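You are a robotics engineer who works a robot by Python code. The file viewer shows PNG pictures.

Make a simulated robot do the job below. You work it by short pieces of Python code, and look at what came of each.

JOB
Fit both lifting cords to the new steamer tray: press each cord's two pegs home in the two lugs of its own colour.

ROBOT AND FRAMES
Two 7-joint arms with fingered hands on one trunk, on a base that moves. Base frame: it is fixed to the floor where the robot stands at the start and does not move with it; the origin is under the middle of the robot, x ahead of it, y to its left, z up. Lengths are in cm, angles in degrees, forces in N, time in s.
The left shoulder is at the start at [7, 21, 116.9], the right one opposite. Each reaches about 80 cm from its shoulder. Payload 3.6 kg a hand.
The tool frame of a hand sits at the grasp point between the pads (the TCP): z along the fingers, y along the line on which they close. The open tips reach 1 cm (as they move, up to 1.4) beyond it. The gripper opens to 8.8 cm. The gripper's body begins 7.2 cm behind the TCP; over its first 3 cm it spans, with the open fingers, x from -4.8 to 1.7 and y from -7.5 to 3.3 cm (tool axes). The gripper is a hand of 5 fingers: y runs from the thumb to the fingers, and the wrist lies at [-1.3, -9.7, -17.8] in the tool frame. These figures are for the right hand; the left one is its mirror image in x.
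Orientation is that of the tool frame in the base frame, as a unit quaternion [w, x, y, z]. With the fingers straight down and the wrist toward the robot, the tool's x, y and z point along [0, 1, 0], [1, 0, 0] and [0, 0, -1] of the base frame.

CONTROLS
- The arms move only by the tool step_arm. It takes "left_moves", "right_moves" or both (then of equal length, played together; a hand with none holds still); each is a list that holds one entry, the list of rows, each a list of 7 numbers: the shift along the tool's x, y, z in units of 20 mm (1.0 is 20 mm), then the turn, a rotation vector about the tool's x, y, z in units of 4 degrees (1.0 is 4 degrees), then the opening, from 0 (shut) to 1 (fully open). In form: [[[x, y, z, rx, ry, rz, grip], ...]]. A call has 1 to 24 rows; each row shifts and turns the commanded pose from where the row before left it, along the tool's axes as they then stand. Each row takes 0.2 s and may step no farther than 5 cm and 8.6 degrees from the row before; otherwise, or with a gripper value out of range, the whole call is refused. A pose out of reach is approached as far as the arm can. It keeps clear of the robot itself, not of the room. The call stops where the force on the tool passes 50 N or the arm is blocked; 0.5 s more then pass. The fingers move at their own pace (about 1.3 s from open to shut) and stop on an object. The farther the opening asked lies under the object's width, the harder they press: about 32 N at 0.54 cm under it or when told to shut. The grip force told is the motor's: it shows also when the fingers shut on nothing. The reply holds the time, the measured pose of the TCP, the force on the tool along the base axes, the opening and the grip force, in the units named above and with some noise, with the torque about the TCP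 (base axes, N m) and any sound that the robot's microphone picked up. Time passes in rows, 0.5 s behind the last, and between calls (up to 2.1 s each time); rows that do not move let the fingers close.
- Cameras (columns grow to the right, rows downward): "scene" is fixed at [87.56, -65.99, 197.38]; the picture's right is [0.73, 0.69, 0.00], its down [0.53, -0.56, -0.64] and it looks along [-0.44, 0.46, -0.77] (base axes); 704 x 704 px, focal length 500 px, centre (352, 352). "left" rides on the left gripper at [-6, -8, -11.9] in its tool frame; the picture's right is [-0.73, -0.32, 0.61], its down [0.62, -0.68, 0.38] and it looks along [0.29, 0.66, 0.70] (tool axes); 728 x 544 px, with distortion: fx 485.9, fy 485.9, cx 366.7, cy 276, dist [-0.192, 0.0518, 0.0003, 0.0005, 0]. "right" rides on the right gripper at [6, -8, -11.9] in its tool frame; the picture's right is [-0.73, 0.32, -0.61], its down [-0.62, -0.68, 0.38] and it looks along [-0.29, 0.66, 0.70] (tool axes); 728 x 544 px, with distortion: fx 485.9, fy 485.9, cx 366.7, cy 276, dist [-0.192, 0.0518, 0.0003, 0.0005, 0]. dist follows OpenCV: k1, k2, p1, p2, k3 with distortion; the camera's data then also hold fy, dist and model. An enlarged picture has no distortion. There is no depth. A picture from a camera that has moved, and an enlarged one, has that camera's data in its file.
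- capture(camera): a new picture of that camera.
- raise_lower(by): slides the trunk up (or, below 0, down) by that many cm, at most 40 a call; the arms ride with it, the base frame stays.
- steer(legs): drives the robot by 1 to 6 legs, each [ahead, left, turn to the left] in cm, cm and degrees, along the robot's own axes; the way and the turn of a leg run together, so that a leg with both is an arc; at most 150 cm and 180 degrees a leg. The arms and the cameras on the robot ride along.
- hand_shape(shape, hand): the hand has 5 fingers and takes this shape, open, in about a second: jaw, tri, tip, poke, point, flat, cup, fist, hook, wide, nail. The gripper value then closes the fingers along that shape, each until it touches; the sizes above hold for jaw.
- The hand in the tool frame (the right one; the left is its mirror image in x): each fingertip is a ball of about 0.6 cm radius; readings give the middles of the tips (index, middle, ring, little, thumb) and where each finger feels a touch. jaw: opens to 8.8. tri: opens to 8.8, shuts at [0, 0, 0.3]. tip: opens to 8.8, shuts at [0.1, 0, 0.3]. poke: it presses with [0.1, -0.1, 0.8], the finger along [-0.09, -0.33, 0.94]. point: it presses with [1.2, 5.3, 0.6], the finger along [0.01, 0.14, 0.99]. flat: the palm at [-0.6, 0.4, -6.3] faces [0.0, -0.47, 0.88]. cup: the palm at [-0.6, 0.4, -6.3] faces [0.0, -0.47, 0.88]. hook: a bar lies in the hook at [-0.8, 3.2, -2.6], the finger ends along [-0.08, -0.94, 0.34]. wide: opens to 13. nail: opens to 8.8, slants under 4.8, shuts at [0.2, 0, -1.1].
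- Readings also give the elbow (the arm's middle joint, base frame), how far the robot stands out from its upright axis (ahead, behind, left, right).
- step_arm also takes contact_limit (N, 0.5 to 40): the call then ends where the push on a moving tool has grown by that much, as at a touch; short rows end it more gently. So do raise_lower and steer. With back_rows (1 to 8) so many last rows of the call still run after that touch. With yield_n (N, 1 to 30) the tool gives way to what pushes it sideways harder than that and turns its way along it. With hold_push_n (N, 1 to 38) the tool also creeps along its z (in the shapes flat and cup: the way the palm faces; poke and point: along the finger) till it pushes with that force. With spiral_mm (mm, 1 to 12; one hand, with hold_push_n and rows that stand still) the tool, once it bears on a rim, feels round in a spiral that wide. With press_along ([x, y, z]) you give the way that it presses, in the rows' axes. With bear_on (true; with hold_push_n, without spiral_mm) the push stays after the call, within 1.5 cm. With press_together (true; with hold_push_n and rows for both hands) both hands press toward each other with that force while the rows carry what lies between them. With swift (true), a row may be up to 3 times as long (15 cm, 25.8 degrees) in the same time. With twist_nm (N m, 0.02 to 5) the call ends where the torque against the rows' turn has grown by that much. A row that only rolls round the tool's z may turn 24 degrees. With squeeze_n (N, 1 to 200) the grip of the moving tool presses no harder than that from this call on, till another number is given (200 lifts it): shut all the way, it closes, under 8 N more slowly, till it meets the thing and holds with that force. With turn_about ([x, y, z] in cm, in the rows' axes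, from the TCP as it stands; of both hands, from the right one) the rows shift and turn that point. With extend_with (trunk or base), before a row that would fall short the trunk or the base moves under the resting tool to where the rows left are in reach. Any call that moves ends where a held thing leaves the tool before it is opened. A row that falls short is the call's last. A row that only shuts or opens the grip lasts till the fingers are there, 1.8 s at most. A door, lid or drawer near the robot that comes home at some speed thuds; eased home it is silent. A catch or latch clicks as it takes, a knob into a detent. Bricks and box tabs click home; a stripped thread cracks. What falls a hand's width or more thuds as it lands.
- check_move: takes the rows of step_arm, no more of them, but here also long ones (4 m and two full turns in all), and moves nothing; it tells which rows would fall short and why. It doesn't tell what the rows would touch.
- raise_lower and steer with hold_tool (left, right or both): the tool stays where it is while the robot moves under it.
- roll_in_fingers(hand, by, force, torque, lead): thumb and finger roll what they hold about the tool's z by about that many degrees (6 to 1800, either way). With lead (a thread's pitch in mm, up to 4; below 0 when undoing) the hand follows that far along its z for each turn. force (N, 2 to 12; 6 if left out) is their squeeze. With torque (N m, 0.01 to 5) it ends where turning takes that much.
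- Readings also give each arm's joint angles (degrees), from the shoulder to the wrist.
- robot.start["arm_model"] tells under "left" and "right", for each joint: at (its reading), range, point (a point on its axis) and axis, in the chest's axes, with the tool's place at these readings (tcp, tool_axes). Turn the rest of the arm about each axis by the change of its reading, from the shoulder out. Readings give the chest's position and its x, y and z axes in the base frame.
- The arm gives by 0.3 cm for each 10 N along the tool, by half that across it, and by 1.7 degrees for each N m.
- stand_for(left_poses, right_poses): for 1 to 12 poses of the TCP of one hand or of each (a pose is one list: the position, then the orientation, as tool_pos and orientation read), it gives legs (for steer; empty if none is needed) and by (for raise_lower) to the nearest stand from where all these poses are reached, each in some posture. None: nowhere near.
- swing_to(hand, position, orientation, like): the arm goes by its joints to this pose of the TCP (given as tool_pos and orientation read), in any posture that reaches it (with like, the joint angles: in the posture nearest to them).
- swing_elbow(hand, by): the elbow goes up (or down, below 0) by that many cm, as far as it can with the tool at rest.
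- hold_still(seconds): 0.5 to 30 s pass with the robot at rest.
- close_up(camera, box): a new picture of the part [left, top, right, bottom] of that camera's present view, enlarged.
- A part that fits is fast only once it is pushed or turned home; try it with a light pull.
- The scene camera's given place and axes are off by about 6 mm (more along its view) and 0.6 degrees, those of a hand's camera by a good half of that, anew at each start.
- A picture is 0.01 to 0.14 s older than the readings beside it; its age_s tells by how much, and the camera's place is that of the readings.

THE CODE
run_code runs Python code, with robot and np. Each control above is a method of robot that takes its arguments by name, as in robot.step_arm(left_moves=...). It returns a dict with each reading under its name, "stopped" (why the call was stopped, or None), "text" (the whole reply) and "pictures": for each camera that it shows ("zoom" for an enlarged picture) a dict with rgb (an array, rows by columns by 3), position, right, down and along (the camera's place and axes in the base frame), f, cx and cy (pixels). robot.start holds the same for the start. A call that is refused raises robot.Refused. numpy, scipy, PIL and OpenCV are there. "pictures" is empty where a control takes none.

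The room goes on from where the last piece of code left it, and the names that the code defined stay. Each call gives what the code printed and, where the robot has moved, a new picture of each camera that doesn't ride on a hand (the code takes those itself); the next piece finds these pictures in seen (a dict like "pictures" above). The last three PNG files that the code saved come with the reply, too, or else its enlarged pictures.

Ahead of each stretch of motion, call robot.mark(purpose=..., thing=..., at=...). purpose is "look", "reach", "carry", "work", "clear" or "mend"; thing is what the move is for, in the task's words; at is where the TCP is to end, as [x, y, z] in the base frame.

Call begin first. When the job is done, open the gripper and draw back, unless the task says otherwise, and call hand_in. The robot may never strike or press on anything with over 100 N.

Request:
begin()

```text
The code runs in /workdir/runs/start0.
clock: 0.0
left_tool_pos: [56.69, 1.96, 112.63]
left_orientation: [-0.001, 0.707, 0.707, 0.0]
left_ft_force: [0.7, 0.3, -1.6]
left_ft_torque: [0.01, 0.01, 0.0]
left_gripper_width: 8.78
left_finger_force: 0.1
left_shape: jaw
left_fingertips: [[-0.57, 4.93, 0.14], [0.87, 4.97, 0.21], [2.29, 5.0, -0.07], [3.62, 4.76, -1.65], [0.04, -4.95, 0.14]]
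left_joint angles: [112.3, 21.8, -94.3, 92.1, 75.7, -80.9, 72.0]
left_elbow: [34.46, 29.61, 128.06]
right_tool_pos: [39.26, -41.21, 110.3]
right_orientation: [0.001, 0.708, 0.707, 0.0]
right_ft_force: [-0.2, 0.2, -0.5]
right_ft_torque: [0.02, -0.03, -0.03]
right_gripper_width: 8.75
right_finger_force: 0.1
right_shape: jaw
right_fingertips: [[0.51, 4.91, 0.23], [-0.87, 5.01, 0.33], [-2.36, 5.04, -0.02], [-3.64, 4.77, -1.6], [0.04, -5.02, 0.1]]
right_joint angles: [-63.0, 79.4, 90.1, 125.0, 85.8, -80.9, 24.7]
right_elbow: [4.27, -51.56, 115.41]
trunk travel left (down, up): [-70.4, 23.6]
robot x, y, heading: [-0.3, -0.11, 0.2]
stands out: [63.2, 26.7, 35.8, 58.0]
chest position: [0.27, -0.09, 116.84]
chest axes: [[1.0, 0.0, -0.0023], [0.0, 1.0, 0.0014], [0.0023, -0.0014, 1.0]]
at 0 s; pictures: scene
```

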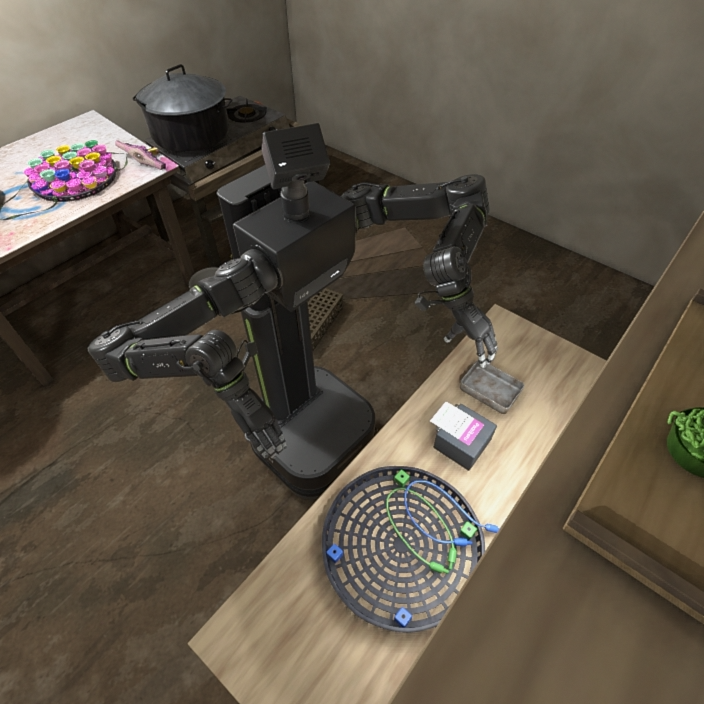

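```python
from PIL import Image
import cv2
print(robot.start.keys())
print(robot.start['arm_model'])
def save(p,name):
    Image.fromarray(np.asarray(p['rgb']).astype(np.uint8)).save(name)
z1=robot.close_up(camera='scene',box=[310,450,510,650])
print(z1['text'])
print({k:v for k,v in z1['pictures']['zoom'].items() if k!='rgb'})
save(z1['pictures']['zoom'],'z1.png')
z2=robot.close_up(camera='scene',box=[385,465,505,585])
save(z2['pictures']['zoom'],'z2.png')
z3=robot.close_up(camera='scene',box=[410,370,530,490])
save(z3['pictures']['zoom'],'z3.png')
```

```text
dict_keys(['stopped', 'text', 'clock', 'left_tool_pos', 'left_orientation', 'left_ft_force', 'left_ft_torque', 'left_gripper_width', 'left_finger_force', 'left_shape', 'left_fingertips', 'left_joint angles', 'left_elbow', 'right_tool_pos', 'right_orientation', 'right_ft_force', 'right_ft_torque', 'right_gripper_width', 'right_finger_force', 'right_shape', 'right_fingertips', 'right_joint angles', 'right_elbow', 'trunk travel left (down, up)', 'robot x, y, heading', 'stands out', 'chest position', 'chest axes', 'pictures', 'arm_model'])
{'left': {'at': [112.26, 21.82, -94.28, 92.12, 75.74, -80.89, 71.96], 'range': [[-66.0, 170.0], [-23.0, 147.0], [-147.0, 147.0], [2.0, 144.0], [-164.0, 164.0], [-81.0, 81.0], [-172.0, 172.0]], 'point': [[6.74, 14.4, 0.01], [6.74, 21.19, 0.0], [14.64, 24.62, 3.25], [34.15, 29.91, 11.05], [39.85, 22.15, 12.64], [46.57, 3.56, 13.84], [49.89, 3.55, 9.46]], 'axis': [[0.0, -1.0, 0.0014], [-0.3809, 0.0013, 0.9246], [-0.8583, -0.3722, -0.3531], [0.3542, 0.0681, -0.9327], [-0.3393, 0.9388, -0.0603], [-0.7573, -0.3106, -0.5744], [-0.6047, 0.0014, 0.7965]], 'slides': [False, False, False, False, False, False, False], 'tcp': [56.32, 2.27, -3.91], 'tool_axes': [[0.0, 1.0, -0.0017], [1.0, 0.0, 0.0036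], [0.0036, -0.0017, -1.0]]}, 'right': {'at': [-62.98, 79.36, 90.09, 124.97, 85.79, -80.94, 24.72], 'range': [[-66.0, 170.0], [-23.0, 147.0], [-147.0, 147.0], [2.0, 144.0], [-164.0, 164.0], [-81.0, 81.0], [-172.0, 172.0]], 'point': [[6.74, -14.08, 0.05], [6.74, -20.87, 0.06], [5.23, -29.91, -0.7], [4.24, -51.56, -1.17], [12.86, -50.36, 3.26], [28.9, -42.19, 11.51], [32.23, -42.21, 7.13]], 'axis': [[0.0, -1.0, 0.0014], [-0.4563, 0.0012, 0.8898], [-0.1643, -0.9829, -0.0829], [-0.4577, 0.0015, 0.8891], [0.8102, 0.4126, 0.4164], [0.3316, -0.9083, 0.2549], [0.6049, -0.0027, -0.7963]], 'slides': [False, False, False, False, False, False, False], 'tcp': [38.66, -40.99, -6.24], 'tool_axes': [[0.0016, 1.0, -0.0021], [1.0, -0.0016, 0.0038], [0.0038, -0.0022, -1.0]]}}
3.52 times; it has an f, cx and cy of its own
{'position': array([ 87.56, -65.99, 197.38]), 'right': array([0.726 , 0.6877, 0.    ]), 'down': array([ 0.5283, -0.5578, -0.6401]), 'along': array([-0.4402,  0.4647, -0.7683]), 'f': 1758.1, 'cx': 147.8, 'cy': -345.0, 'age_s': 0.021}
at 0 s; pictures: z1.png, z2.png, z3.png
```

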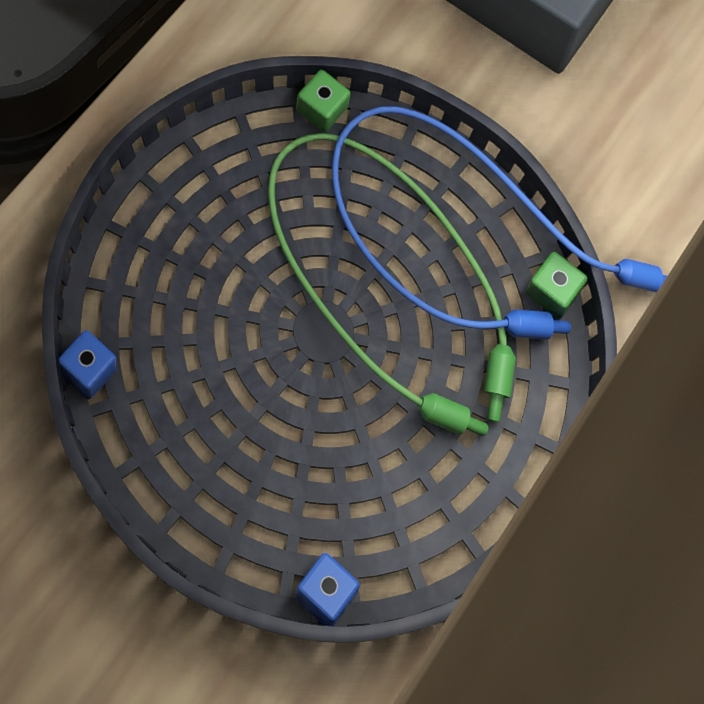

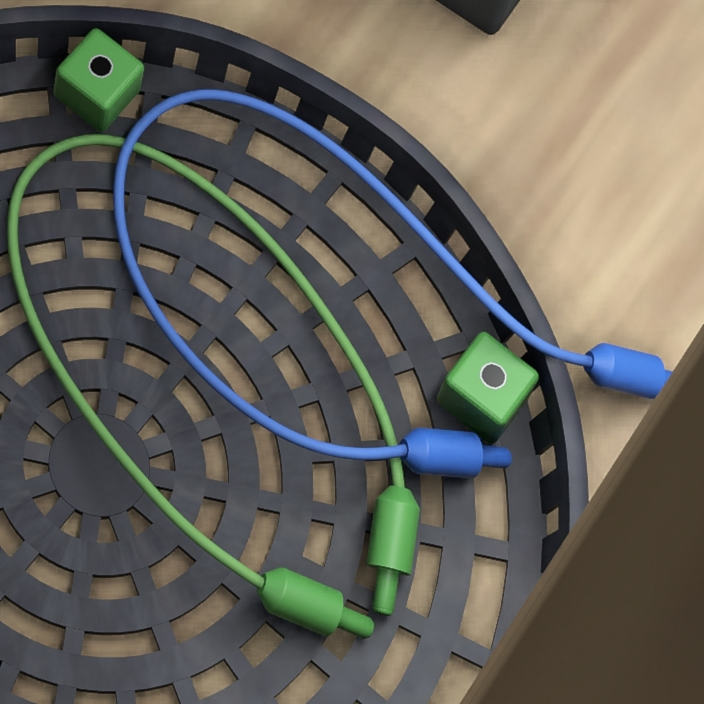

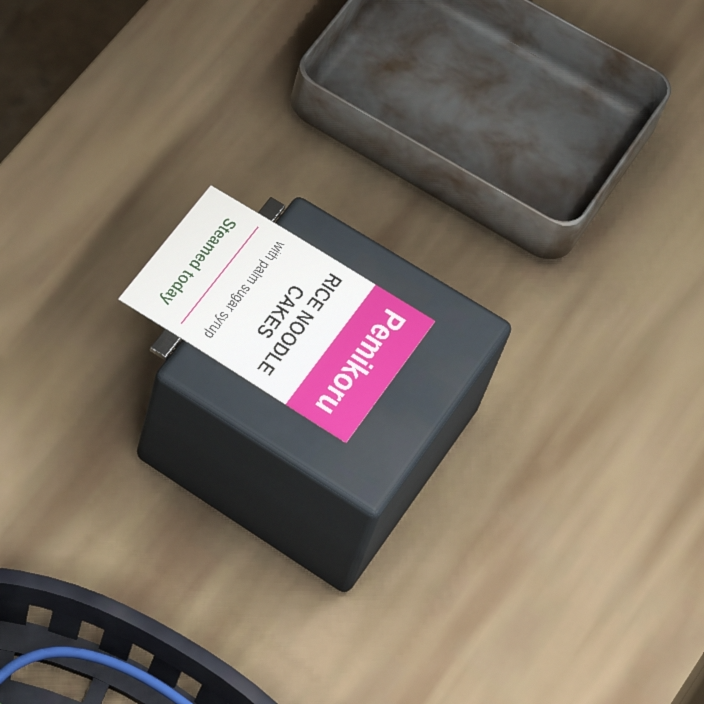

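```python
R0=robot.capture(camera='right'); L0=robot.capture(camera='left')
pr0=R0['pictures']['right']; pl0=L0['pictures']['left']
print({k:v for k,v in pr0.items() if k!='rgb'})
print({k:v for k,v in pl0.items() if k!='rgb'})
save(pr0,'r0.png');save(pl0,'l0.png')
ps0=robot.start['pictures']['scene']
print({k:v for k,v in ps0.items() if k!='rgb'})
```

```text
{'position': array([ 31.2 , -35.32, 122.17]), 'right': array([ 0.3212, -0.7271,  0.6069]), 'down': array([-0.6832, -0.6217, -0.3832]), 'along': array([ 0.6558, -0.2915, -0.6964]), 'f': 485.9, 'cx': 366.7, 'cy': 276.0, 'fy': 485.9, 'dist': array([-0.192 ,  0.0518,  0.0003,  0.0005,  0.    ]), 'model': 'radial', 'age_s': 0.025}
{'position': array([ 48.87,  -4.02, 124.6 ]), 'right': array([-0.3232, -0.7256, -0.6075]), 'down': array([-0.6819,  0.6237, -0.3821]), 'along': array([ 0.6561,  0.2908, -0.6964]), 'f': 485.9, 'cx': 366.7, 'cy': 276.0, 'fy': 485.9, 'dist': array([-0.192 ,  0.0518,  0.0003,  0.0005,  0.    ]), 'model': 'radial', 'age_s': 0.025}
{'position': array([ 87.56, -65.99, 197.38]), 'right': array([0.726 , 0.6877, 0.    ]), 'down': array([ 0.5283, -0.5578, -0.6401]), 'along': array([-0.4402,  0.4647, -0.7683]), 'f': 499.5, 'cx': 352.0, 'cy': 352.0, 'age_s': 0.021}
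at 0 s; pictures: r0.png, l0.png
```

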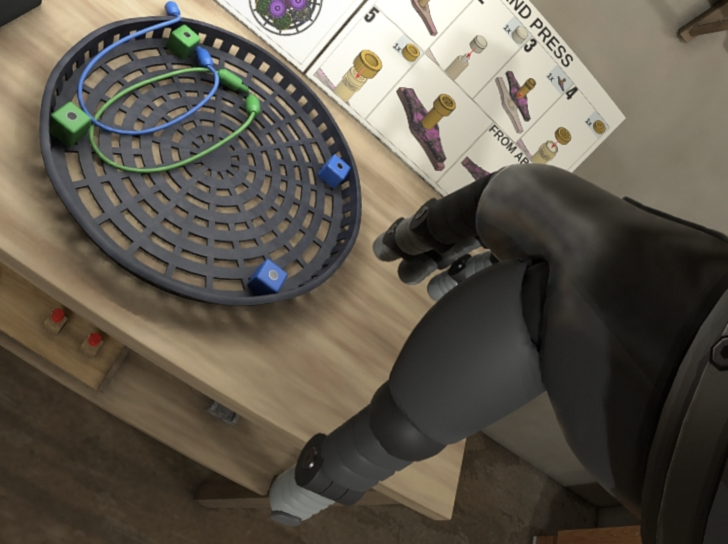

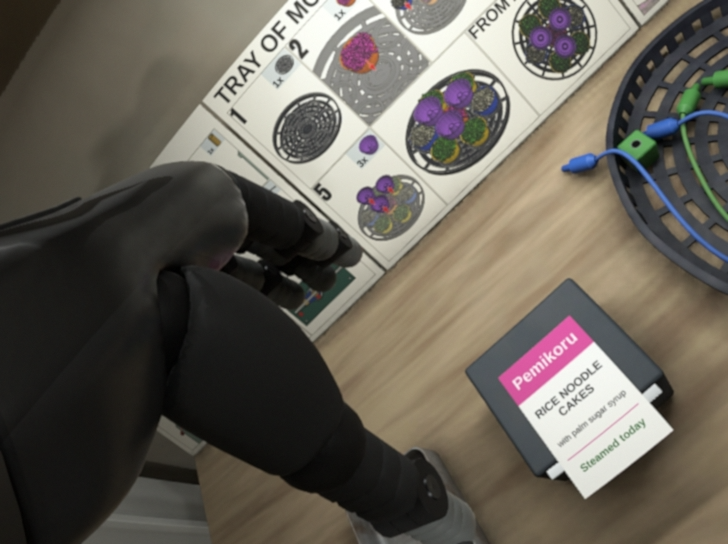

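```python
zr1=robot.close_up(camera='right',box=[130,0,290,120])['pictures']['zoom']
zr2=robot.close_up(camera='right',box=[30,0,400,310])['pictures']['zoom']
zl1=robot.close_up(camera='left',box=[548,60,728,200])['pictures']['zoom']
for n,p in (('zr1',zr1),('zr2',zr2),('zl1',zl1)):
    save(p,n+'.png'); print(n,p['rgb'].shape,{k:v for k,v in p.items() if k!='rgb'})
```

```text
zr1 (543, 728, 3) {'position': array([ 31.2 , -35.32, 122.17]), 'right': array([ 0.3212, -0.7271,  0.6069]), 'down': array([-0.6832, -0.6217, -0.3832]), 'along': array([ 0.6558, -0.2915, -0.6964]), 'f': 1752.3, 'cx': 986.4, 'cy': 1120.0, 'age_s': 0.025}
zr2 (543, 728, 3) {'position': array([ 31.2 , -35.32, 122.17]), 'right': array([ 0.3212, -0.7271,  0.6069]), 'down': array([-0.6832, -0.6217, -0.3832]), 'along': array([ 0.6558, -0.2915, -0.6964]), 'f': 727.0, 'cx': 634.2, 'cy': 486.5, 'age_s': 0.025}
zl1 (543, 728, 3) {'position': array([ 48.87,  -4.02, 124.6 ]), 'right': array([-0.3232, -0.7256, -0.6075]), 'down': array([-0.6819,  0.6237, -0.3821]), 'along': array([ 0.6561,  0.2908, -0.6964]), 'f': 1517.3, 'cx': -584.7, 'cy': 786.8, 'age_s': 0.025}
at 0 s; pictures: zr1.png, zr2.png, zl1.png
```

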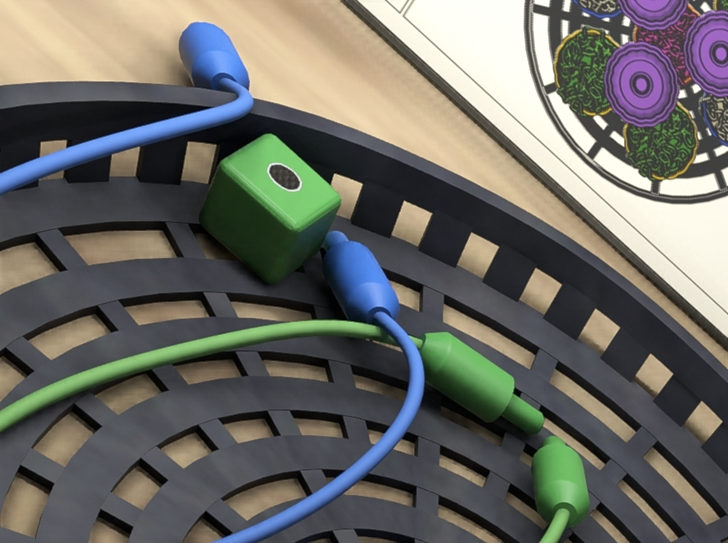

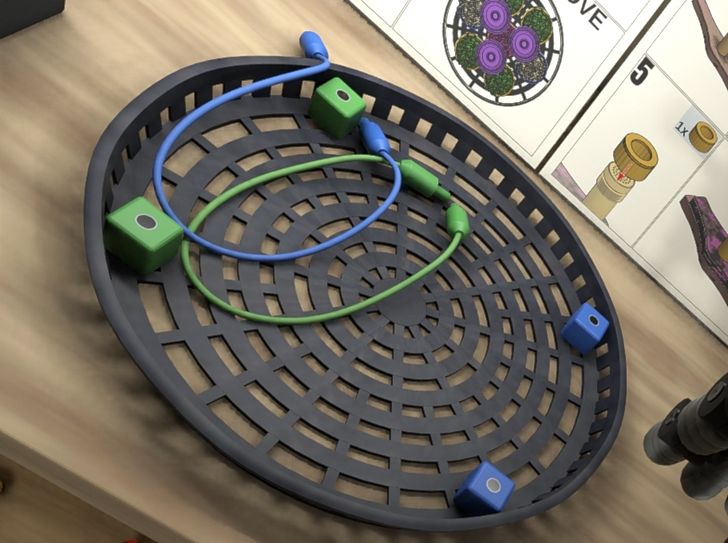

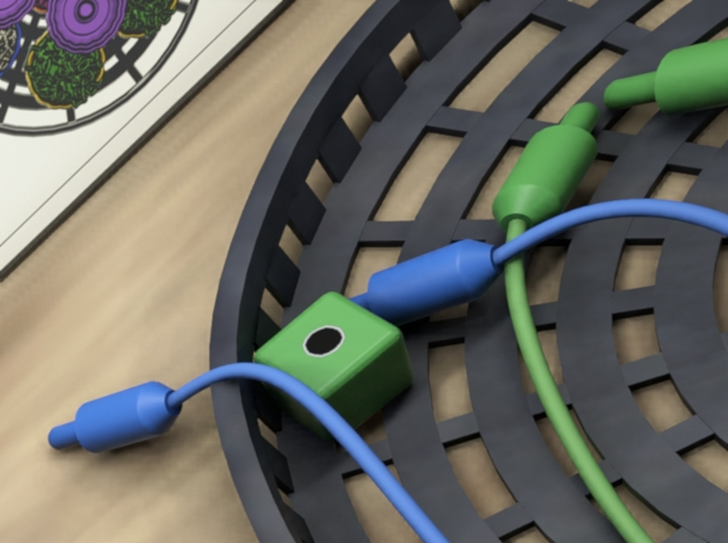

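```python
from scipy.spatial.transform import Rotation as Rot
from scipy.optimize import least_squares
np.set_printoptions(precision=2,suppress=True,linewidth=160)
def ray(p,u,v):
    if 'dist' in p and p.get('dist') is not None:
        K=np.array([[p['f'],0,p['cx']],[0,p.get('fy',p['f']),p['cy']],[0,0,1.]])
        xy=cv2.undistortPointsIter(np.array([[[u,v]]],float),K,np.array(p['dist'],float),None,None,(3,100,1e-9))[0,0]
        x,y=xy
    else:
        x=(u-p['cx'])/p['f'];y=(v-p['cy'])/p['f']
    d=x*np.array(p['right'])+y*np.array(p['down'])+np.array(p['along'])
    return np.array(p['position'],float),d/np.linalg.norm(d)
def proj(p,X):
    X=np.atleast_2d(X)-np.array(p['position'])
    x=X@np.array(p['right']);y=X@np.array(p['down']);z=X@np.array(p['along'])
    x=x/z;y=y/z
    if 'dist' in p and p.get('dist') is not None:
        k1,k2,p1,p2,k3=p['dist'];r2=x*x+y*y
        s=1+k1*r2+k2*r2**2+k3*r2**3
        x,y=x*s+2*p1*x*y+p2*(r2+2*x*x),y*s+p1*(r2+2*y*y)+2*p2*x*y
    return np.squeeze(np.stack([p['cx']+p['f']*x,p['cy']+p['f']*y],-1))
def tri(*obs):
    A=np.zeros((3,3));b=np.zeros(3);rs=[]
    for p,u,v in obs:
        o,d=ray(p,u,v);M=np.eye(3)-np.outer(d,d);A+=M;b+=M@o;rs.append((o,M))
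    X=np.linalg.solve(A,b)
    return X,[round(float(np.linalg.norm(M@(X-o))),2) for o,M in rs]
def onz(p,u,v,z):
    o,d=ray(p,u,v);return o+d*(z-o[2])/d[2]
Z1=z1['pictures']['zoom'];Z2=z2['pictures']['zoom']
print('G far',tri((Z2,492,375),(zr1,284,177),(zl1,323,341)))
print('G far RL',tri((zr1,284,177),(zl1,323,341)))
print('G near',tri((Z2,100,66),(zr2,146,222)))
print('B near',tri((Z1,87,358),(zr2,493,485)))
print('B far',tri((Z1,329,586),(zr2,594,320)))
print('b1 neck',tri((Z2,590,360),(zr1,222,82),(zl1,172,399)))
print('b2 neck',tri((Z2,406,451),(zr1,380,316),(zl1,496,258)))
print('b2 tip',tri((Z2,510,457),(zr1,333,237)))
print('g1 neck',tri((Z2,398,487),(zr1,421,345),(zl1,517,220)))
print('g1 tip',tri((Z2,383,610),(zr1,540,424),(zl1,586,110)))
print('g2 neck',tri((Z2,264,582),(zr1,564,512)))
print('g2 tip',tri((Z2,371,629),(zl1,608,96)))
zs=robot.close_up(camera='scene',box=[440,490,530,580])['pictures']['zoom'];save(zs,'zs.png')
```

```text
G far (array([ 77.76, -17.75,  83.99]), [0.59, 0.15, 0.51])
G far RL (array([ 77.25, -18.01,  84.26]), [0.14, 0.14])
G near (array([ 58.7 , -18.07,  83.8 ]), [0.39, 0.39])
B near (array([ 59.32, -42.1 ,  83.88]), [0.26, 0.26])
B far (array([ 78.72, -41.6 ,  83.86]), [0.24, 0.24])
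b1 neck (array([ 80.13, -14.28,  83.15]), [0.62, 0.1, 0.56])
b2 neck (array([ 76.92, -22.13,  83.25]), [0.63, 0.11, 0.56])
b2 tip (array([ 80.26, -18.71,  81.63]), [0.31, 0.31])
g1 neck (array([ 77.54, -23.35,  83.03]), [0.59, 0.15, 0.48])
g1 tip (array([ 79.69, -27.11,  82.12]), [0.64, 0.15, 0.53])
g2 neck (array([ 76.28, -29.51,  83.07]), [0.33, 0.33])
g2 tip (array([ 79.75, -27.77,  81.92]), [0.55, 0.55])
at 0 s; pictures: zs.png
```

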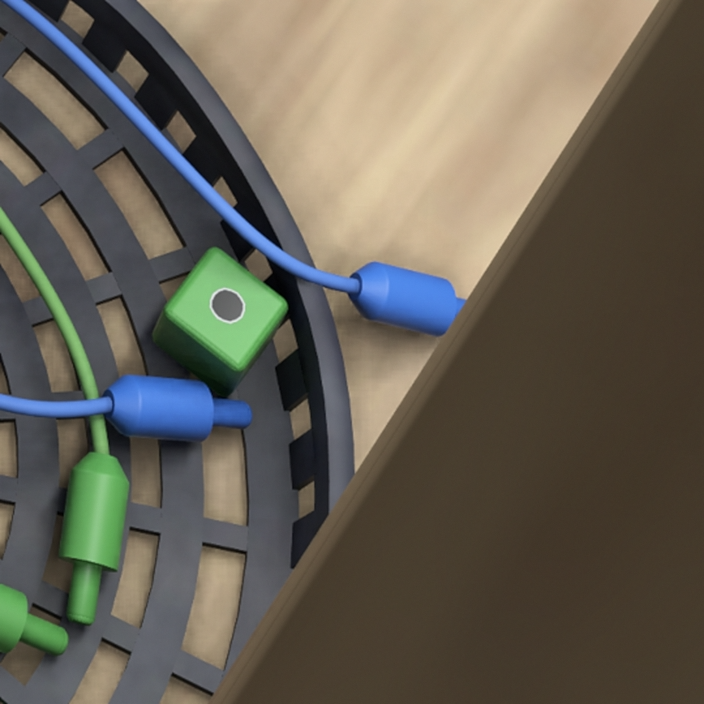

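```python
# wall/poster points seen from both hand cameras
print('poster corner',tri((pr0,305,72),(pl0,640,27)))
print('purple centre',tri((pr0,277,8),(pl0,541,38)))
print('table corner near right',tri((ps0,188,644),(pr0,452,521)))
for z in (80,80.5,81):
    print(z,'table edge',onz(ps0,188,644,z),onz(ps0,497,305,z),onz(ps0,606,360,z),'wall foot',onz(pr0,305,72,z),onz(pr0,440,192,z),onz(pl0,386,270,z),onz(pl0,640,27,z))
for z in (100,110,120,130,140,150):
    print(z,'ledge edge',onz(ps0,390,704,z),onz(ps0,606,360,z),onz(ps0,704,213,z), 'left cam', onz(pl0,0,88,z),onz(pl0,66,0,z))
print('base front',onz(ps0,375,420,25),onz(ps0,325,485,25))
a=robot.close_up(camera='left',box=[0,0,364,272])['pictures']['zoom'];save(a,'a.png')
b=robot.close_up(camera='right',box=[400,0,728,245])['pictures']['zoom'];save(b,'b.png')
c=robot.close_up(camera='scene',box=[404,200,704,500])['pictures']['zoom'];save(c,'c.png')
```

```text
poster corner (array([ 90.8 , -30.28,  82.14]), [0.17, 0.17])
purple centre (array([ 96.96, -21.14,  84.19]), [0.87, 0.87])
table corner near right (array([ 49.7 , -74.99,  80.8 ]), [0.16, 0.16])
80 table edge [ 49.57 -74.95  80.  ] [41.28 52.84 80.  ] [78.13 55.45 80.  ] wall foot [ 94.29 -30.06  80.  ] [ 95.91 -58.38  80.  ] [89.47 11.82 80.  ] [ 92.69 -31.46  80.  ]
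80.5 table edge [ 49.74 -74.91  80.5 ] [41.48 52.33 80.5 ] [78.17 54.93 80.5 ] wall foot [ 93.54 -30.13  80.5 ] [ 95.15 -58.11  80.5 ] [89.02 11.64 80.5 ] [ 92.2  -31.15  80.5 ]
81 table edge [ 49.9  -74.87  81.  ] [41.68 51.83 81.  ] [78.21 54.41 81.  ] wall foot [ 92.8  -30.19  81.  ] [ 94.38 -57.84  81.  ] [88.56 11.47 81.  ] [ 91.7  -30.84  81.  ]
100 ledge edge [ 86.55 -56.09 100.  ] [ 79.73  34.76 100.  ] [ 75.09 116.26 100.  ] left cam [-3762.7  -1981.97   100.  ] [3632.56 1070.35  100.  ]
110 ledge edge [ 86.65 -57.11 110.  ] [ 80.54  24.41 110.  ] [ 76.37  97.55 110.  ] left cam [-2213.28 -1177.92   110.  ] [2175.77  633.62  110.  ]
120 ledge edge [ 86.76 -58.13 120.  ] [ 81.34  14.07 120.  ] [ 77.65  78.83 120.  ] left cam [-663.86 -373.88  120.  ] [718.99 196.88 120.  ]
130 ledge edge [ 86.86 -59.14 130.  ] [ 82.15   3.72 130.  ] [ 78.93  60.12 130.  ] left cam [885.56 430.16 130.  ] [-737.79 -239.86  130.  ]
140 ledge edge [ 86.96 -60.16 140.  ] [ 82.95  -6.63 140.  ] [ 80.21  41.4  140.  ] left cam [2434.98 1234.21  140.  ] [-2194.58  -676.6    140.  ]
150 ledge edge [ 87.07 -61.17 150.  ] [ 83.75 -16.97 150.  ] [ 81.49  22.68 150.  ] left cam [3984.4  2038.25  150.  ] [-3651.36 -1113.33   150.  ]
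base front [20.08 18.73 25.  ] [ 25.35 -14.76  25.  ]
at 0 s; pictures: a.png, b.png, c.png
```

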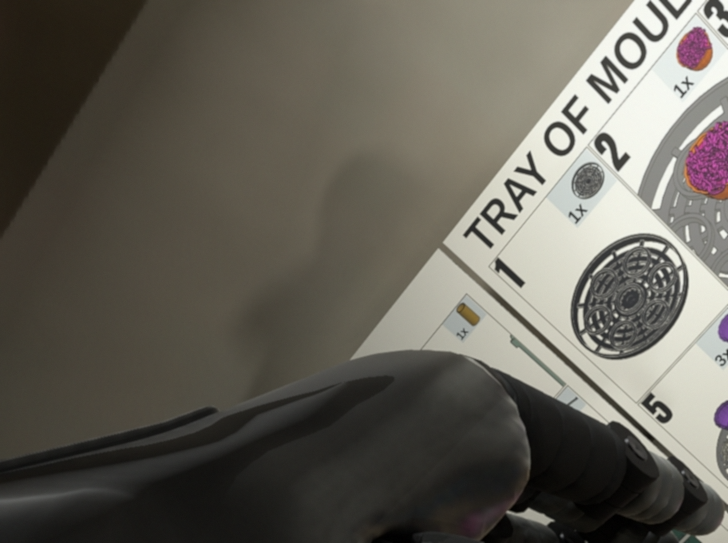

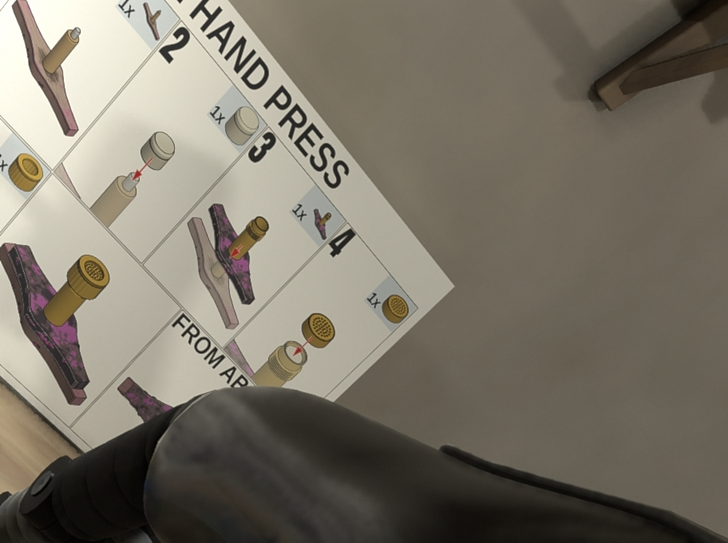

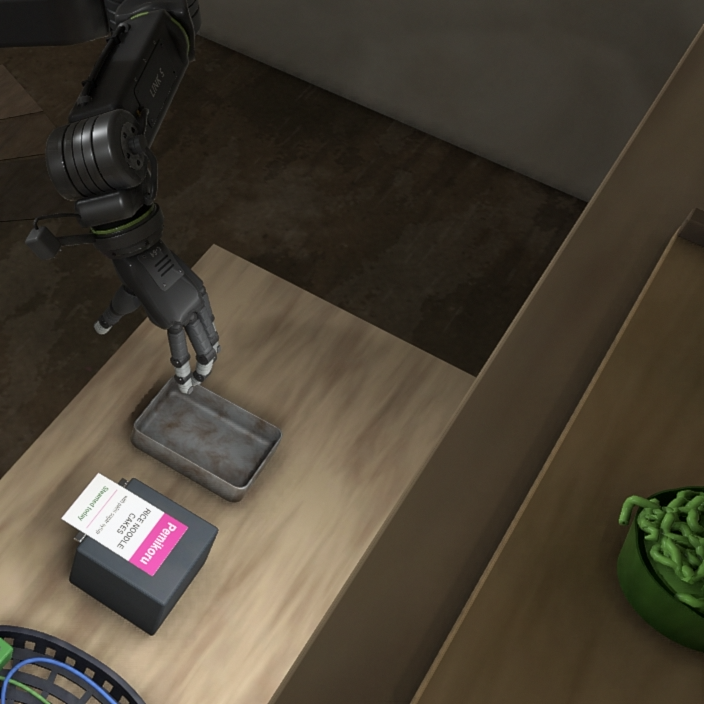

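```python
def cap(cam):
    r=robot.capture(camera=cam); return r['pictures'][cam],r
def zoom_at(cam,X,half=None,p=None,mag=None):
    if p is None: p,_=cap(cam)
    u,v=proj(p,X); H,W=p['rgb'].shape[:2]
    if mag is None:
        d=np.linalg.norm(np.array(X)-p['position']); hh=half*p['f']/d
    else: hh=H/2/mag
    hw=hh*W/H
    l=min(max(u-hw,0),W-2*hw);t=min(max(v-hh,0),H-2*hh)
    return robot.close_up(camera=cam,box=[float(l),float(t),float(l+2*hw),float(t+2*hh)])['pictures']['zoom']
def hole_fit(p,uv,rad):
    # ellipse on the outer edge of the white ring: colourless blob inside the coloured top
    im=p['rgb'].astype(float); u,v=uv
    sat=(im.max(2)-im.min(2))
    ang=np.linspace(0,2*np.pi,90,endpoint=False); pts=[]
    from scipy.ndimage import map_coordinates
    rr=np.arange(1,rad,0.25)
    g=im.mean(2)
    for a in ang:
        xs=u+rr*np.cos(a);ys=v+rr*np.sin(a)
        pr=map_coordinates(im.min(2),[ys,xs],order=1)
        k=np.argmax(pr); lo=max(k-6,0);hi=min(k+7,len(rr))
        w=np.clip(pr[lo:hi]-pr[k]*0.85,0,None); r=(w*rr[lo:hi]).sum()/w.sum()
        pts.append((u+r*np.cos(a),v+r*np.sin(a)))
    pts=np.array(pts,np.float32)
    for it in range(3):
        e=cv2.fitEllipse(pts);(cx,cy),(a,b),th=e
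        t=np.radians(th);d=pts-[cx,cy]
        q=np.hypot((d[:,0]*np.cos(t)+d[:,1]*np.sin(t))/(a/2),(-d[:,0]*np.sin(t)+d[:,1]*np.cos(t))/(b/2))
        k=np.abs(q-1)<max(np.percentile(np.abs(q-1),80),0.03); pts=pts[k]
    return e
def mosaic(ims,name,cols=3,size=None):
    ims=[np.asarray(i).astype(np.uint8) for i in ims]
    if size: ims=[cv2.resize(i,(size,int(size*i.shape[0]/i.shape[1])),interpolation=cv2.INTER_AREA if size<i.shape[1] else cv2.INTER_CUBIC) for i in ims]
    h=max(i.shape[0] for i in ims);w=max(i.shape[1] for i in ims)
    rows=(len(ims)+cols-1)//cols
    M=np.zeros((h*rows,w*cols,3),np.uint8)
    for k,i in enumerate(ims): M[(k//cols)*h:(k//cols)*h+i.shape[0],(k%cols)*w:(k%cols)*w+i.shape[1]]=i
    Image.fromarray(M).save(name)
ps,_=cap('scene')
seed={'Gf':[('scene',Z2,492,375),('right',zr1,284,177),('left',zl1,323,341)],
 'Gn':[('scene',Z2,100,66),('right',zr2,146,222)],
 'Bn':[('scene',Z1,87,358),('right',zr2,493,485)],
 'Bf':[('scene',Z1,329,586),('right',zr2,594,320)]}
full={'scene':ps,'right':pr0,'left':pl0}
HO={};crops=[]
for k,l in seed.items():
    HO[k]=[]
    for cam,p,u,v in l:
        X=onz(p,u,v,84)
        z=zoom_at(cam,X,p=full[cam],mag=6)
        uv=proj(z,X); d=np.linalg.norm(X-z['position'])
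        e=hole_fit(z,uv,0.85*z['f']/d)
        HO[k].append((cam,z,e[0][0],e[0][1]))
        print(k,cam,np.round(e[0],1),'ring dia',round(max(e[1])*(X-z['position'])@z['along']/z['f'],3))
        im=z['rgb'].copy();cv2.ellipse(im,e,(255,0,0),1)
        c=np.round(e[0]).astype(int);im=cv2.copyMakeBorder(im,150,150,150,150,0)
        crops.append(im[c[1]:c[1]+300,c[0]:c[0]+300])
    print(k,tri(*[(z,u,v) for _,z,u,v in HO[k]]))
mosaic(crops,'m.png',3)
```

```text
Gf scene [352.9 352.2] ring dia 1.024
Gf right [377.3 228. ] ring dia 1.111
Gf left [344.1 284.3] ring dia 1.148
Gf (array([ 77.78, -17.75,  83.99]), [0.61, 0.15, 0.53])
Gn scene [352.4 351.8] ring dia 0.964
Gn right [385.  283.6] ring dia 1.179
Gn (array([ 58.71, -18.06,  83.83]), [0.39, 0.39])
Bn scene [351.1 351.5] ring dia 0.986
Bn right [372.  270.9] ring dia 0.946
Bn (array([ 59.3 , -42.12,  83.94]), [0.25, 0.25])
Bf scene [351.8 351.1] ring dia 1.067
Bf right [366.1 277.5] ring dia 0.965
Bf (array([ 78.7 , -41.59,  83.85]), [0.24, 0.24])
at 0 s; pictures: m.png
```

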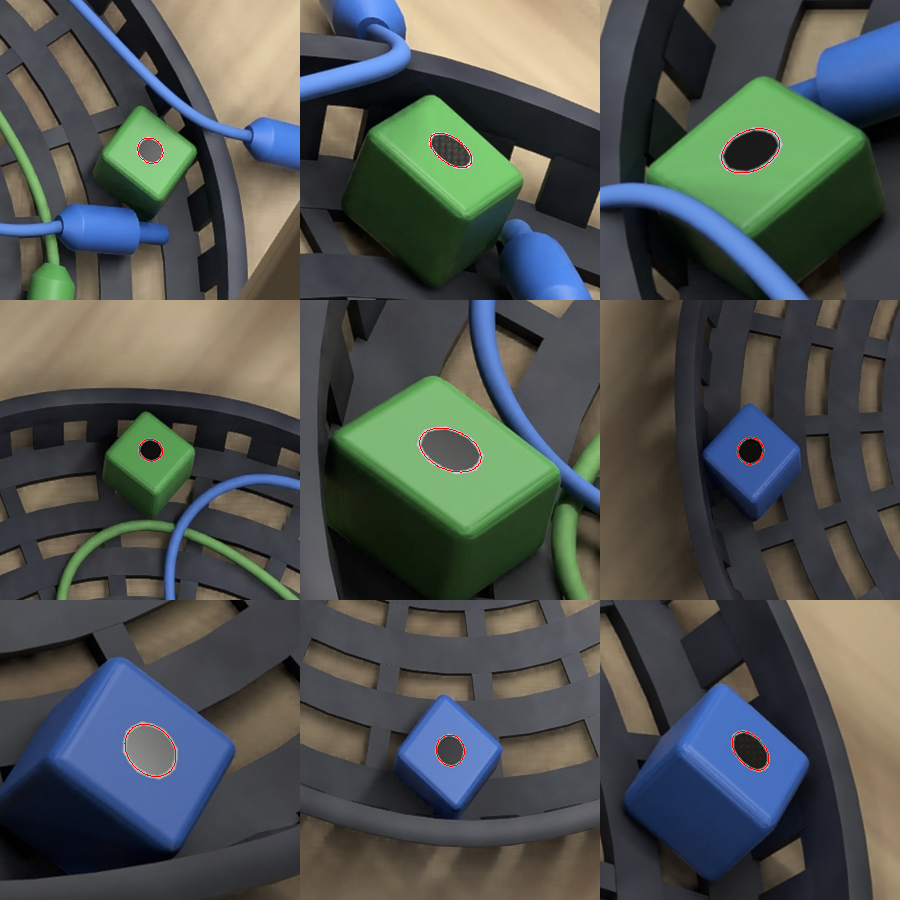

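```python
P0={'b1':([80.1,-14.3,83.15],[83.6,-12.4,81.4]),'b2':([76.9,-22.1,83.25],[80.26,-18.7,81.7]),'g1':([77.5,-23.35,83.0],[79.7,-27.1,82.1]),'g2':([76.3,-29.5,83.0],[79.75,-27.8,82])}
PZ={};ims=[]
for k,(n,t) in P0.items():
    c=(np.array(n)+t)/2;PZ[k]={}
    for cam in ('scene','right','left'):
        z=zoom_at(cam,c,p=full[cam],mag=6);PZ[k][cam]=z
        uv=np.round(proj(z,c)).astype(int)
        im=cv2.copyMakeBorder(z['rgb'],200,200,200,200,0)
        ims.append(im[uv[1]:uv[1]+400,uv[0]:uv[0]+400]);print(k,cam,uv-200)
mosaic(ims[:6],'m1.png',3);mosaic(ims[6:],'m2.png',3)
```

```text
b1 scene [152 152]
b1 right [ 166 -112]
b1 left [147  83]
b2 scene [152 152]
b2 right [180  87]
b2 left [144  85]
g1 scene [152 152]
g1 right [178  85]
g1 left [246  76]
g2 scene [152 152]
g2 right [176  83]
g2 left [426  59]
at 0 s; pictures: m1.png, m2.png
```

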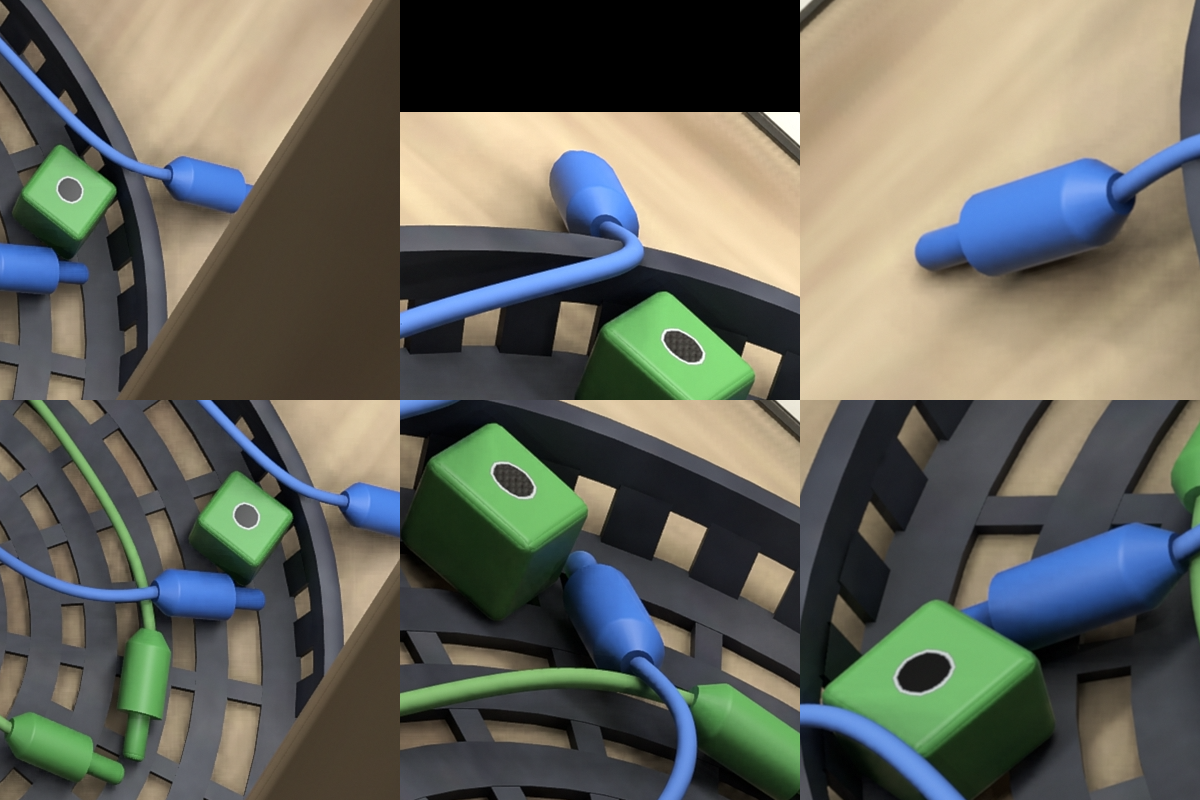

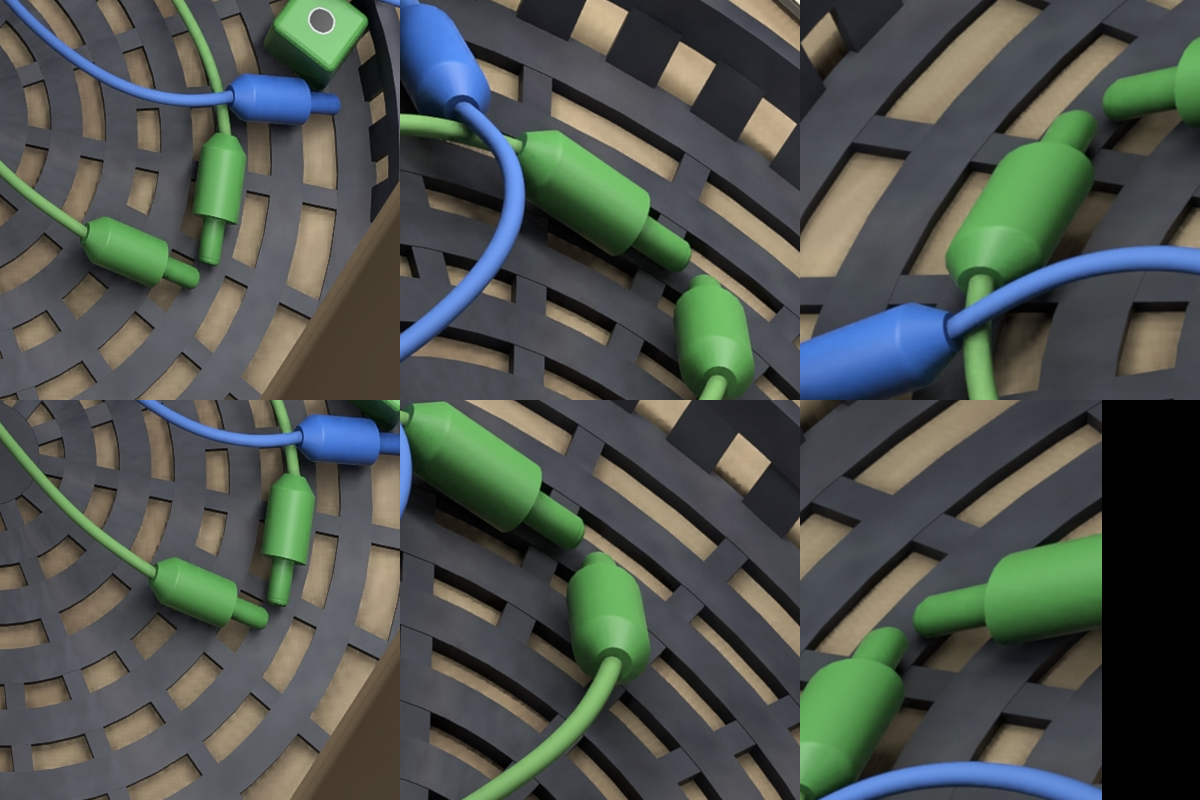

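```python
from scipy.ndimage import map_coordinates, gaussian_filter
from scipy.spatial import ConvexHull
def corr(p,c):
    # c: [dx,dy,dz (camera axes, cm), rx,ry,rz (camera axes, deg)]
    A=np.array([p['right'],p['down'],p['along']],float).T
    U,_,Vt=np.linalg.svd(A);A=U@Vt
    B=A@Rot.from_rotvec(np.radians(c[3:6])).as_matrix()
    q=dict(p);q['position']=np.array(p['position'])+A@np.array(c[:3]);q['right'],q['down'],q['along']=B.T
    return q
def unit(v): v=np.array(v,float);return v/np.linalg.norm(v)
def dirv(yaw,pit): 
    y,p=np.radians([yaw,pit]);return np.array([np.cos(y)*np.cos(p),np.sin(y)*np.cos(p),-np.sin(p)])
TH=np.linspace(0,2*np.pi,48,endpoint=False)
def peg_polys(p,n,u,D):
    rn,lc,rb,lb,rp,lp=D
    e1=unit(np.cross(u,[0.3,0.2,1] if abs(u[2])<0.8 else [1,0,0]));e2=np.cross(u,e1)
    C=np.outer(np.cos(TH),e1)+np.outer(np.sin(TH),e2)
    body=np.vstack([n+s*u+r*C for s,r in ((0,rn),(lc,rb),(lb,rb))])
    pin=np.vstack([n+s*u+r*C for s,r in ((lb,rp),(lb+lp-0.17,rp),(lb+lp,rp-0.13))])
    out=[]
    for P in (body,pin):
        q=proj(p,P);h=ConvexHull(q);out.append((q[h.vertices],h.equations))
    return out
def sdist(polys,pts):
    return np.min([ (pts@eq[:,:2].T+eq[:,2]).max(1) for _,eq in polys],0)
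def cidx(im,col):
    im=gaussian_filter(im.astype(float),(0.7,0.7,0));R,G,B=im[...,0],im[...,1],im[...,2]
    return ((B-R)/(B+R+20) if col=='b' else (G-B)/(G+B+20)*0.5+(G-R)/(G+R+20))
def edges(p,polys,col,rng,thr=None):
    I=cidx(p['rgb'],col);H,W=I.shape;out=[]
    thr=thr or (0.25 if col=='b' else 0.17)
    for k,(V,_) in enumerate(polys):
        Vc=np.vstack([V,V[:1]]);L=np.r_[0,np.cumsum(np.linalg.norm(np.diff(Vc,axis=0),axis=1))]
        ss=np.linspace(0,L[-1],70 if k==0 else 40,endpoint=False)
        for s in ss:
            i=np.searchsorted(L,s,side='right')-1;t=unit(Vc[i+1]-Vc[i]);q=Vc[i]+t*(s-L[i]);nn=np.array([t[1],-t[0]])
            if sdist([polys[1-k]],q[None])[0]<2: continue
            r=np.arange(-rng,rng+.01,0.5);P=q+np.outer(r,nn)
            if P.min()<1 or P[:,0].max()>W-2 or P[:,1].max()>H-2: continue
            pr=map_coordinates(I,[P[:,1],P[:,0]],order=1)
            c=np.where((pr[:-1]>thr)&(pr[1:]<=thr))[0]
            if len(c)==0: continue
            j=c[np.argmin(np.abs(r[c]))]
            out.append(q+nn*(r[j]+0.5*(pr[j]-thr)/(pr[j]-pr[j+1])))
    return np.array(out).reshape(-1,2)
def draw(p,polys,E=None):
    im=p['rgb'].copy()
    for V,_ in polys: cv2.polylines(im,[np.round(V*16).astype(np.int32)],True,(255,40,40),1,cv2.LINE_AA,4)
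    if E is not None:
        for e in E: cv2.circle(im,tuple(np.round(e).astype(int)),1,(255,255,0),-1)
    return im
def crop(im,uv,h=150):
    uv=np.round(uv).astype(int);im=cv2.copyMakeBorder(im,2*h,2*h,2*h,2*h,0)
    return im[uv[1]+h:uv[1]+3*h,uv[0]+h:uv[0]+3*h]
# manual seeds: neck centre and pin tip in the 400px crops
off={('b1','scene'):(152,152),('b1','right'):(166,-112),('b1','left'):(147,83),('b2','scene'):(152,152),('b2','right'):(180,87),('b2','left'):(144,85),('g1','scene'):(152,152),('g1','right'):(178,85),('g1','left'):(246,76),('g2','scene'):(152,152),('g2','right'):(176,83),('g2','left'):(426,59)}
man={('b1','scene'):((169,175),None),('b1','right'):((208,226),None),('b1','left'):((323,187),(124,252)),
('b2','scene'):((158,194),(262,200)),('b2','right'):((237,261),(180,160)),('b2','left'):((380,148),None),
('g1','scene'):((224,134),(209,260)),('g1','right'):((122,146),(282,258)),('g1','left'):((182,277),(281,120)),
('g2','scene'):((155,171),(265,219)),('g2','right'):((215,259),(197,160)),('g2','left'):(None,(119,220))}
cams=['scene','right','left'];sig={'scene':[.5,.5,.8,.5,.5,.5],'right':[.25]*3+[.3]*3,'left':[.25]*3+[.3]*3}
pk=list(P0);hk=list(HO)
def unpack(x):
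    C={c:x[6*i:6*i+6] for i,c in enumerate(cams)};D=x[18:24]
    PG={k:x[24+5*i:29+5*i] for i,k in enumerate(pk)};Hh={k:x[44+3*i:47+3*i] for i,k in enumerate(hk)}
    return C,D,PG,Hh
x0=np.r_[np.zeros(18),[.42,.6,.9,3.2,.4,1.6],[80.1,-14.3,83.15,28,25],[76.9,-22.1,83.25,45,18],[77.5,-23.35,83,-60,12],[76.3,-29.5,83,26,14],[77.7,-17.8,84],[58.7,-18,84],[59.3,-42.1,84],[78.7,-41.6,84]]
EE={}
def res(x,useman):
    C,D,PG,Hh=unpack(x);r=[]
    for c in cams: r+=list(C[c]/np.array(sig[c]))
    for k in hk:
        for c,z,u,v in HO[k]: r+=list((proj(corr(z,C[c]),Hh[k])-[u,v])/0.7)
    zs_=np.array([Hh[k][2] for k in hk]);r+=list((zs_-zs_.mean())/0.03)
    r+=list((D-x0[18:24])/(0.02 if useman else 0.5))
    for k in pk:
        n=PG[k][:3];u=dirv(*PG[k][3:])
        for c in cams:
            z=corr(PZ[k][c],C[c])
            if useman:
                a,b=man[k,c];o=np.array(off[k,c])
                if a: r+=list((proj(z,n)-(o+a))/2)
                if b: r+=list((proj(z,n+u*(D[3]+D[5]-.05))-(o+b))/3)
            elif len(EE[k,c]):
                d=sdist(peg_polys(z,n,u,D),EE[k,c])/1.5;r+=list(np.sign(d)*np.sqrt(np.log1p(d*d))*0.7)
    return np.array(r)
x=least_squares(res,x0,args=(True,)).x
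for rng in (10,6,4):
    C,D,PG,Hh=unpack(x)
    for k in pk:
        for c in cams:
            z=corr(PZ[k][c],C[c]);EE[k,c]=edges(z,peg_polys(z,PG[k][:3],dirv(*PG[k][3:]),D),k[0],rng)
    x=least_squares(res,x,args=(False,),max_nfev=12,diff_step=None).x
C,D,PG,Hh=unpack(x);print(C,D,PG,Hh,sep='\n')
ims=[]
for k in pk:
    for c in cams:
        z=corr(PZ[k][c],C[c]);u=dirv(*PG[k][3:]);ims.append(crop(draw(z,peg_polys(z,PG[k][:3],u,D),EE[k,c]),proj(z,PG[k][:3]+2.3*u)))
mosaic(ims,'m.png',3)
```

```text
{'scene': array([-0.03, -0.07,  0.29, -0.3 , -0.33, -0.1 ]), 'right': array([ 0.09,  0.04, -0.33, -0.27, -0.14, -0.31]), 'left': array([ 0.1 , -0.08,  0.33, -0.04, -0.49,  0.33])}
[0.41 0.61 0.82 2.97 0.4  1.6 ]
{'b1': array([ 80.17, -14.24,  82.54,  39.22,  24.03]), 'b2': array([ 76.93, -22.13,  82.73,  46.17,  19.77]), 'g1': array([ 77.65, -23.32,  82.36, -60.26,  12.25]), 'g2': array([ 76.04, -29.87,  82.68,  27.38,  18.88])}
{'Gf': array([ 77.82, -17.74,  83.45]), 'Gn': array([ 58.41, -18.38,  83.44]), 'Bn': array([ 59.18, -42.53,  83.44]), 'Bf': array([ 78.59, -41.91,  83.45])}
at 0 s; pictures: m.png
```

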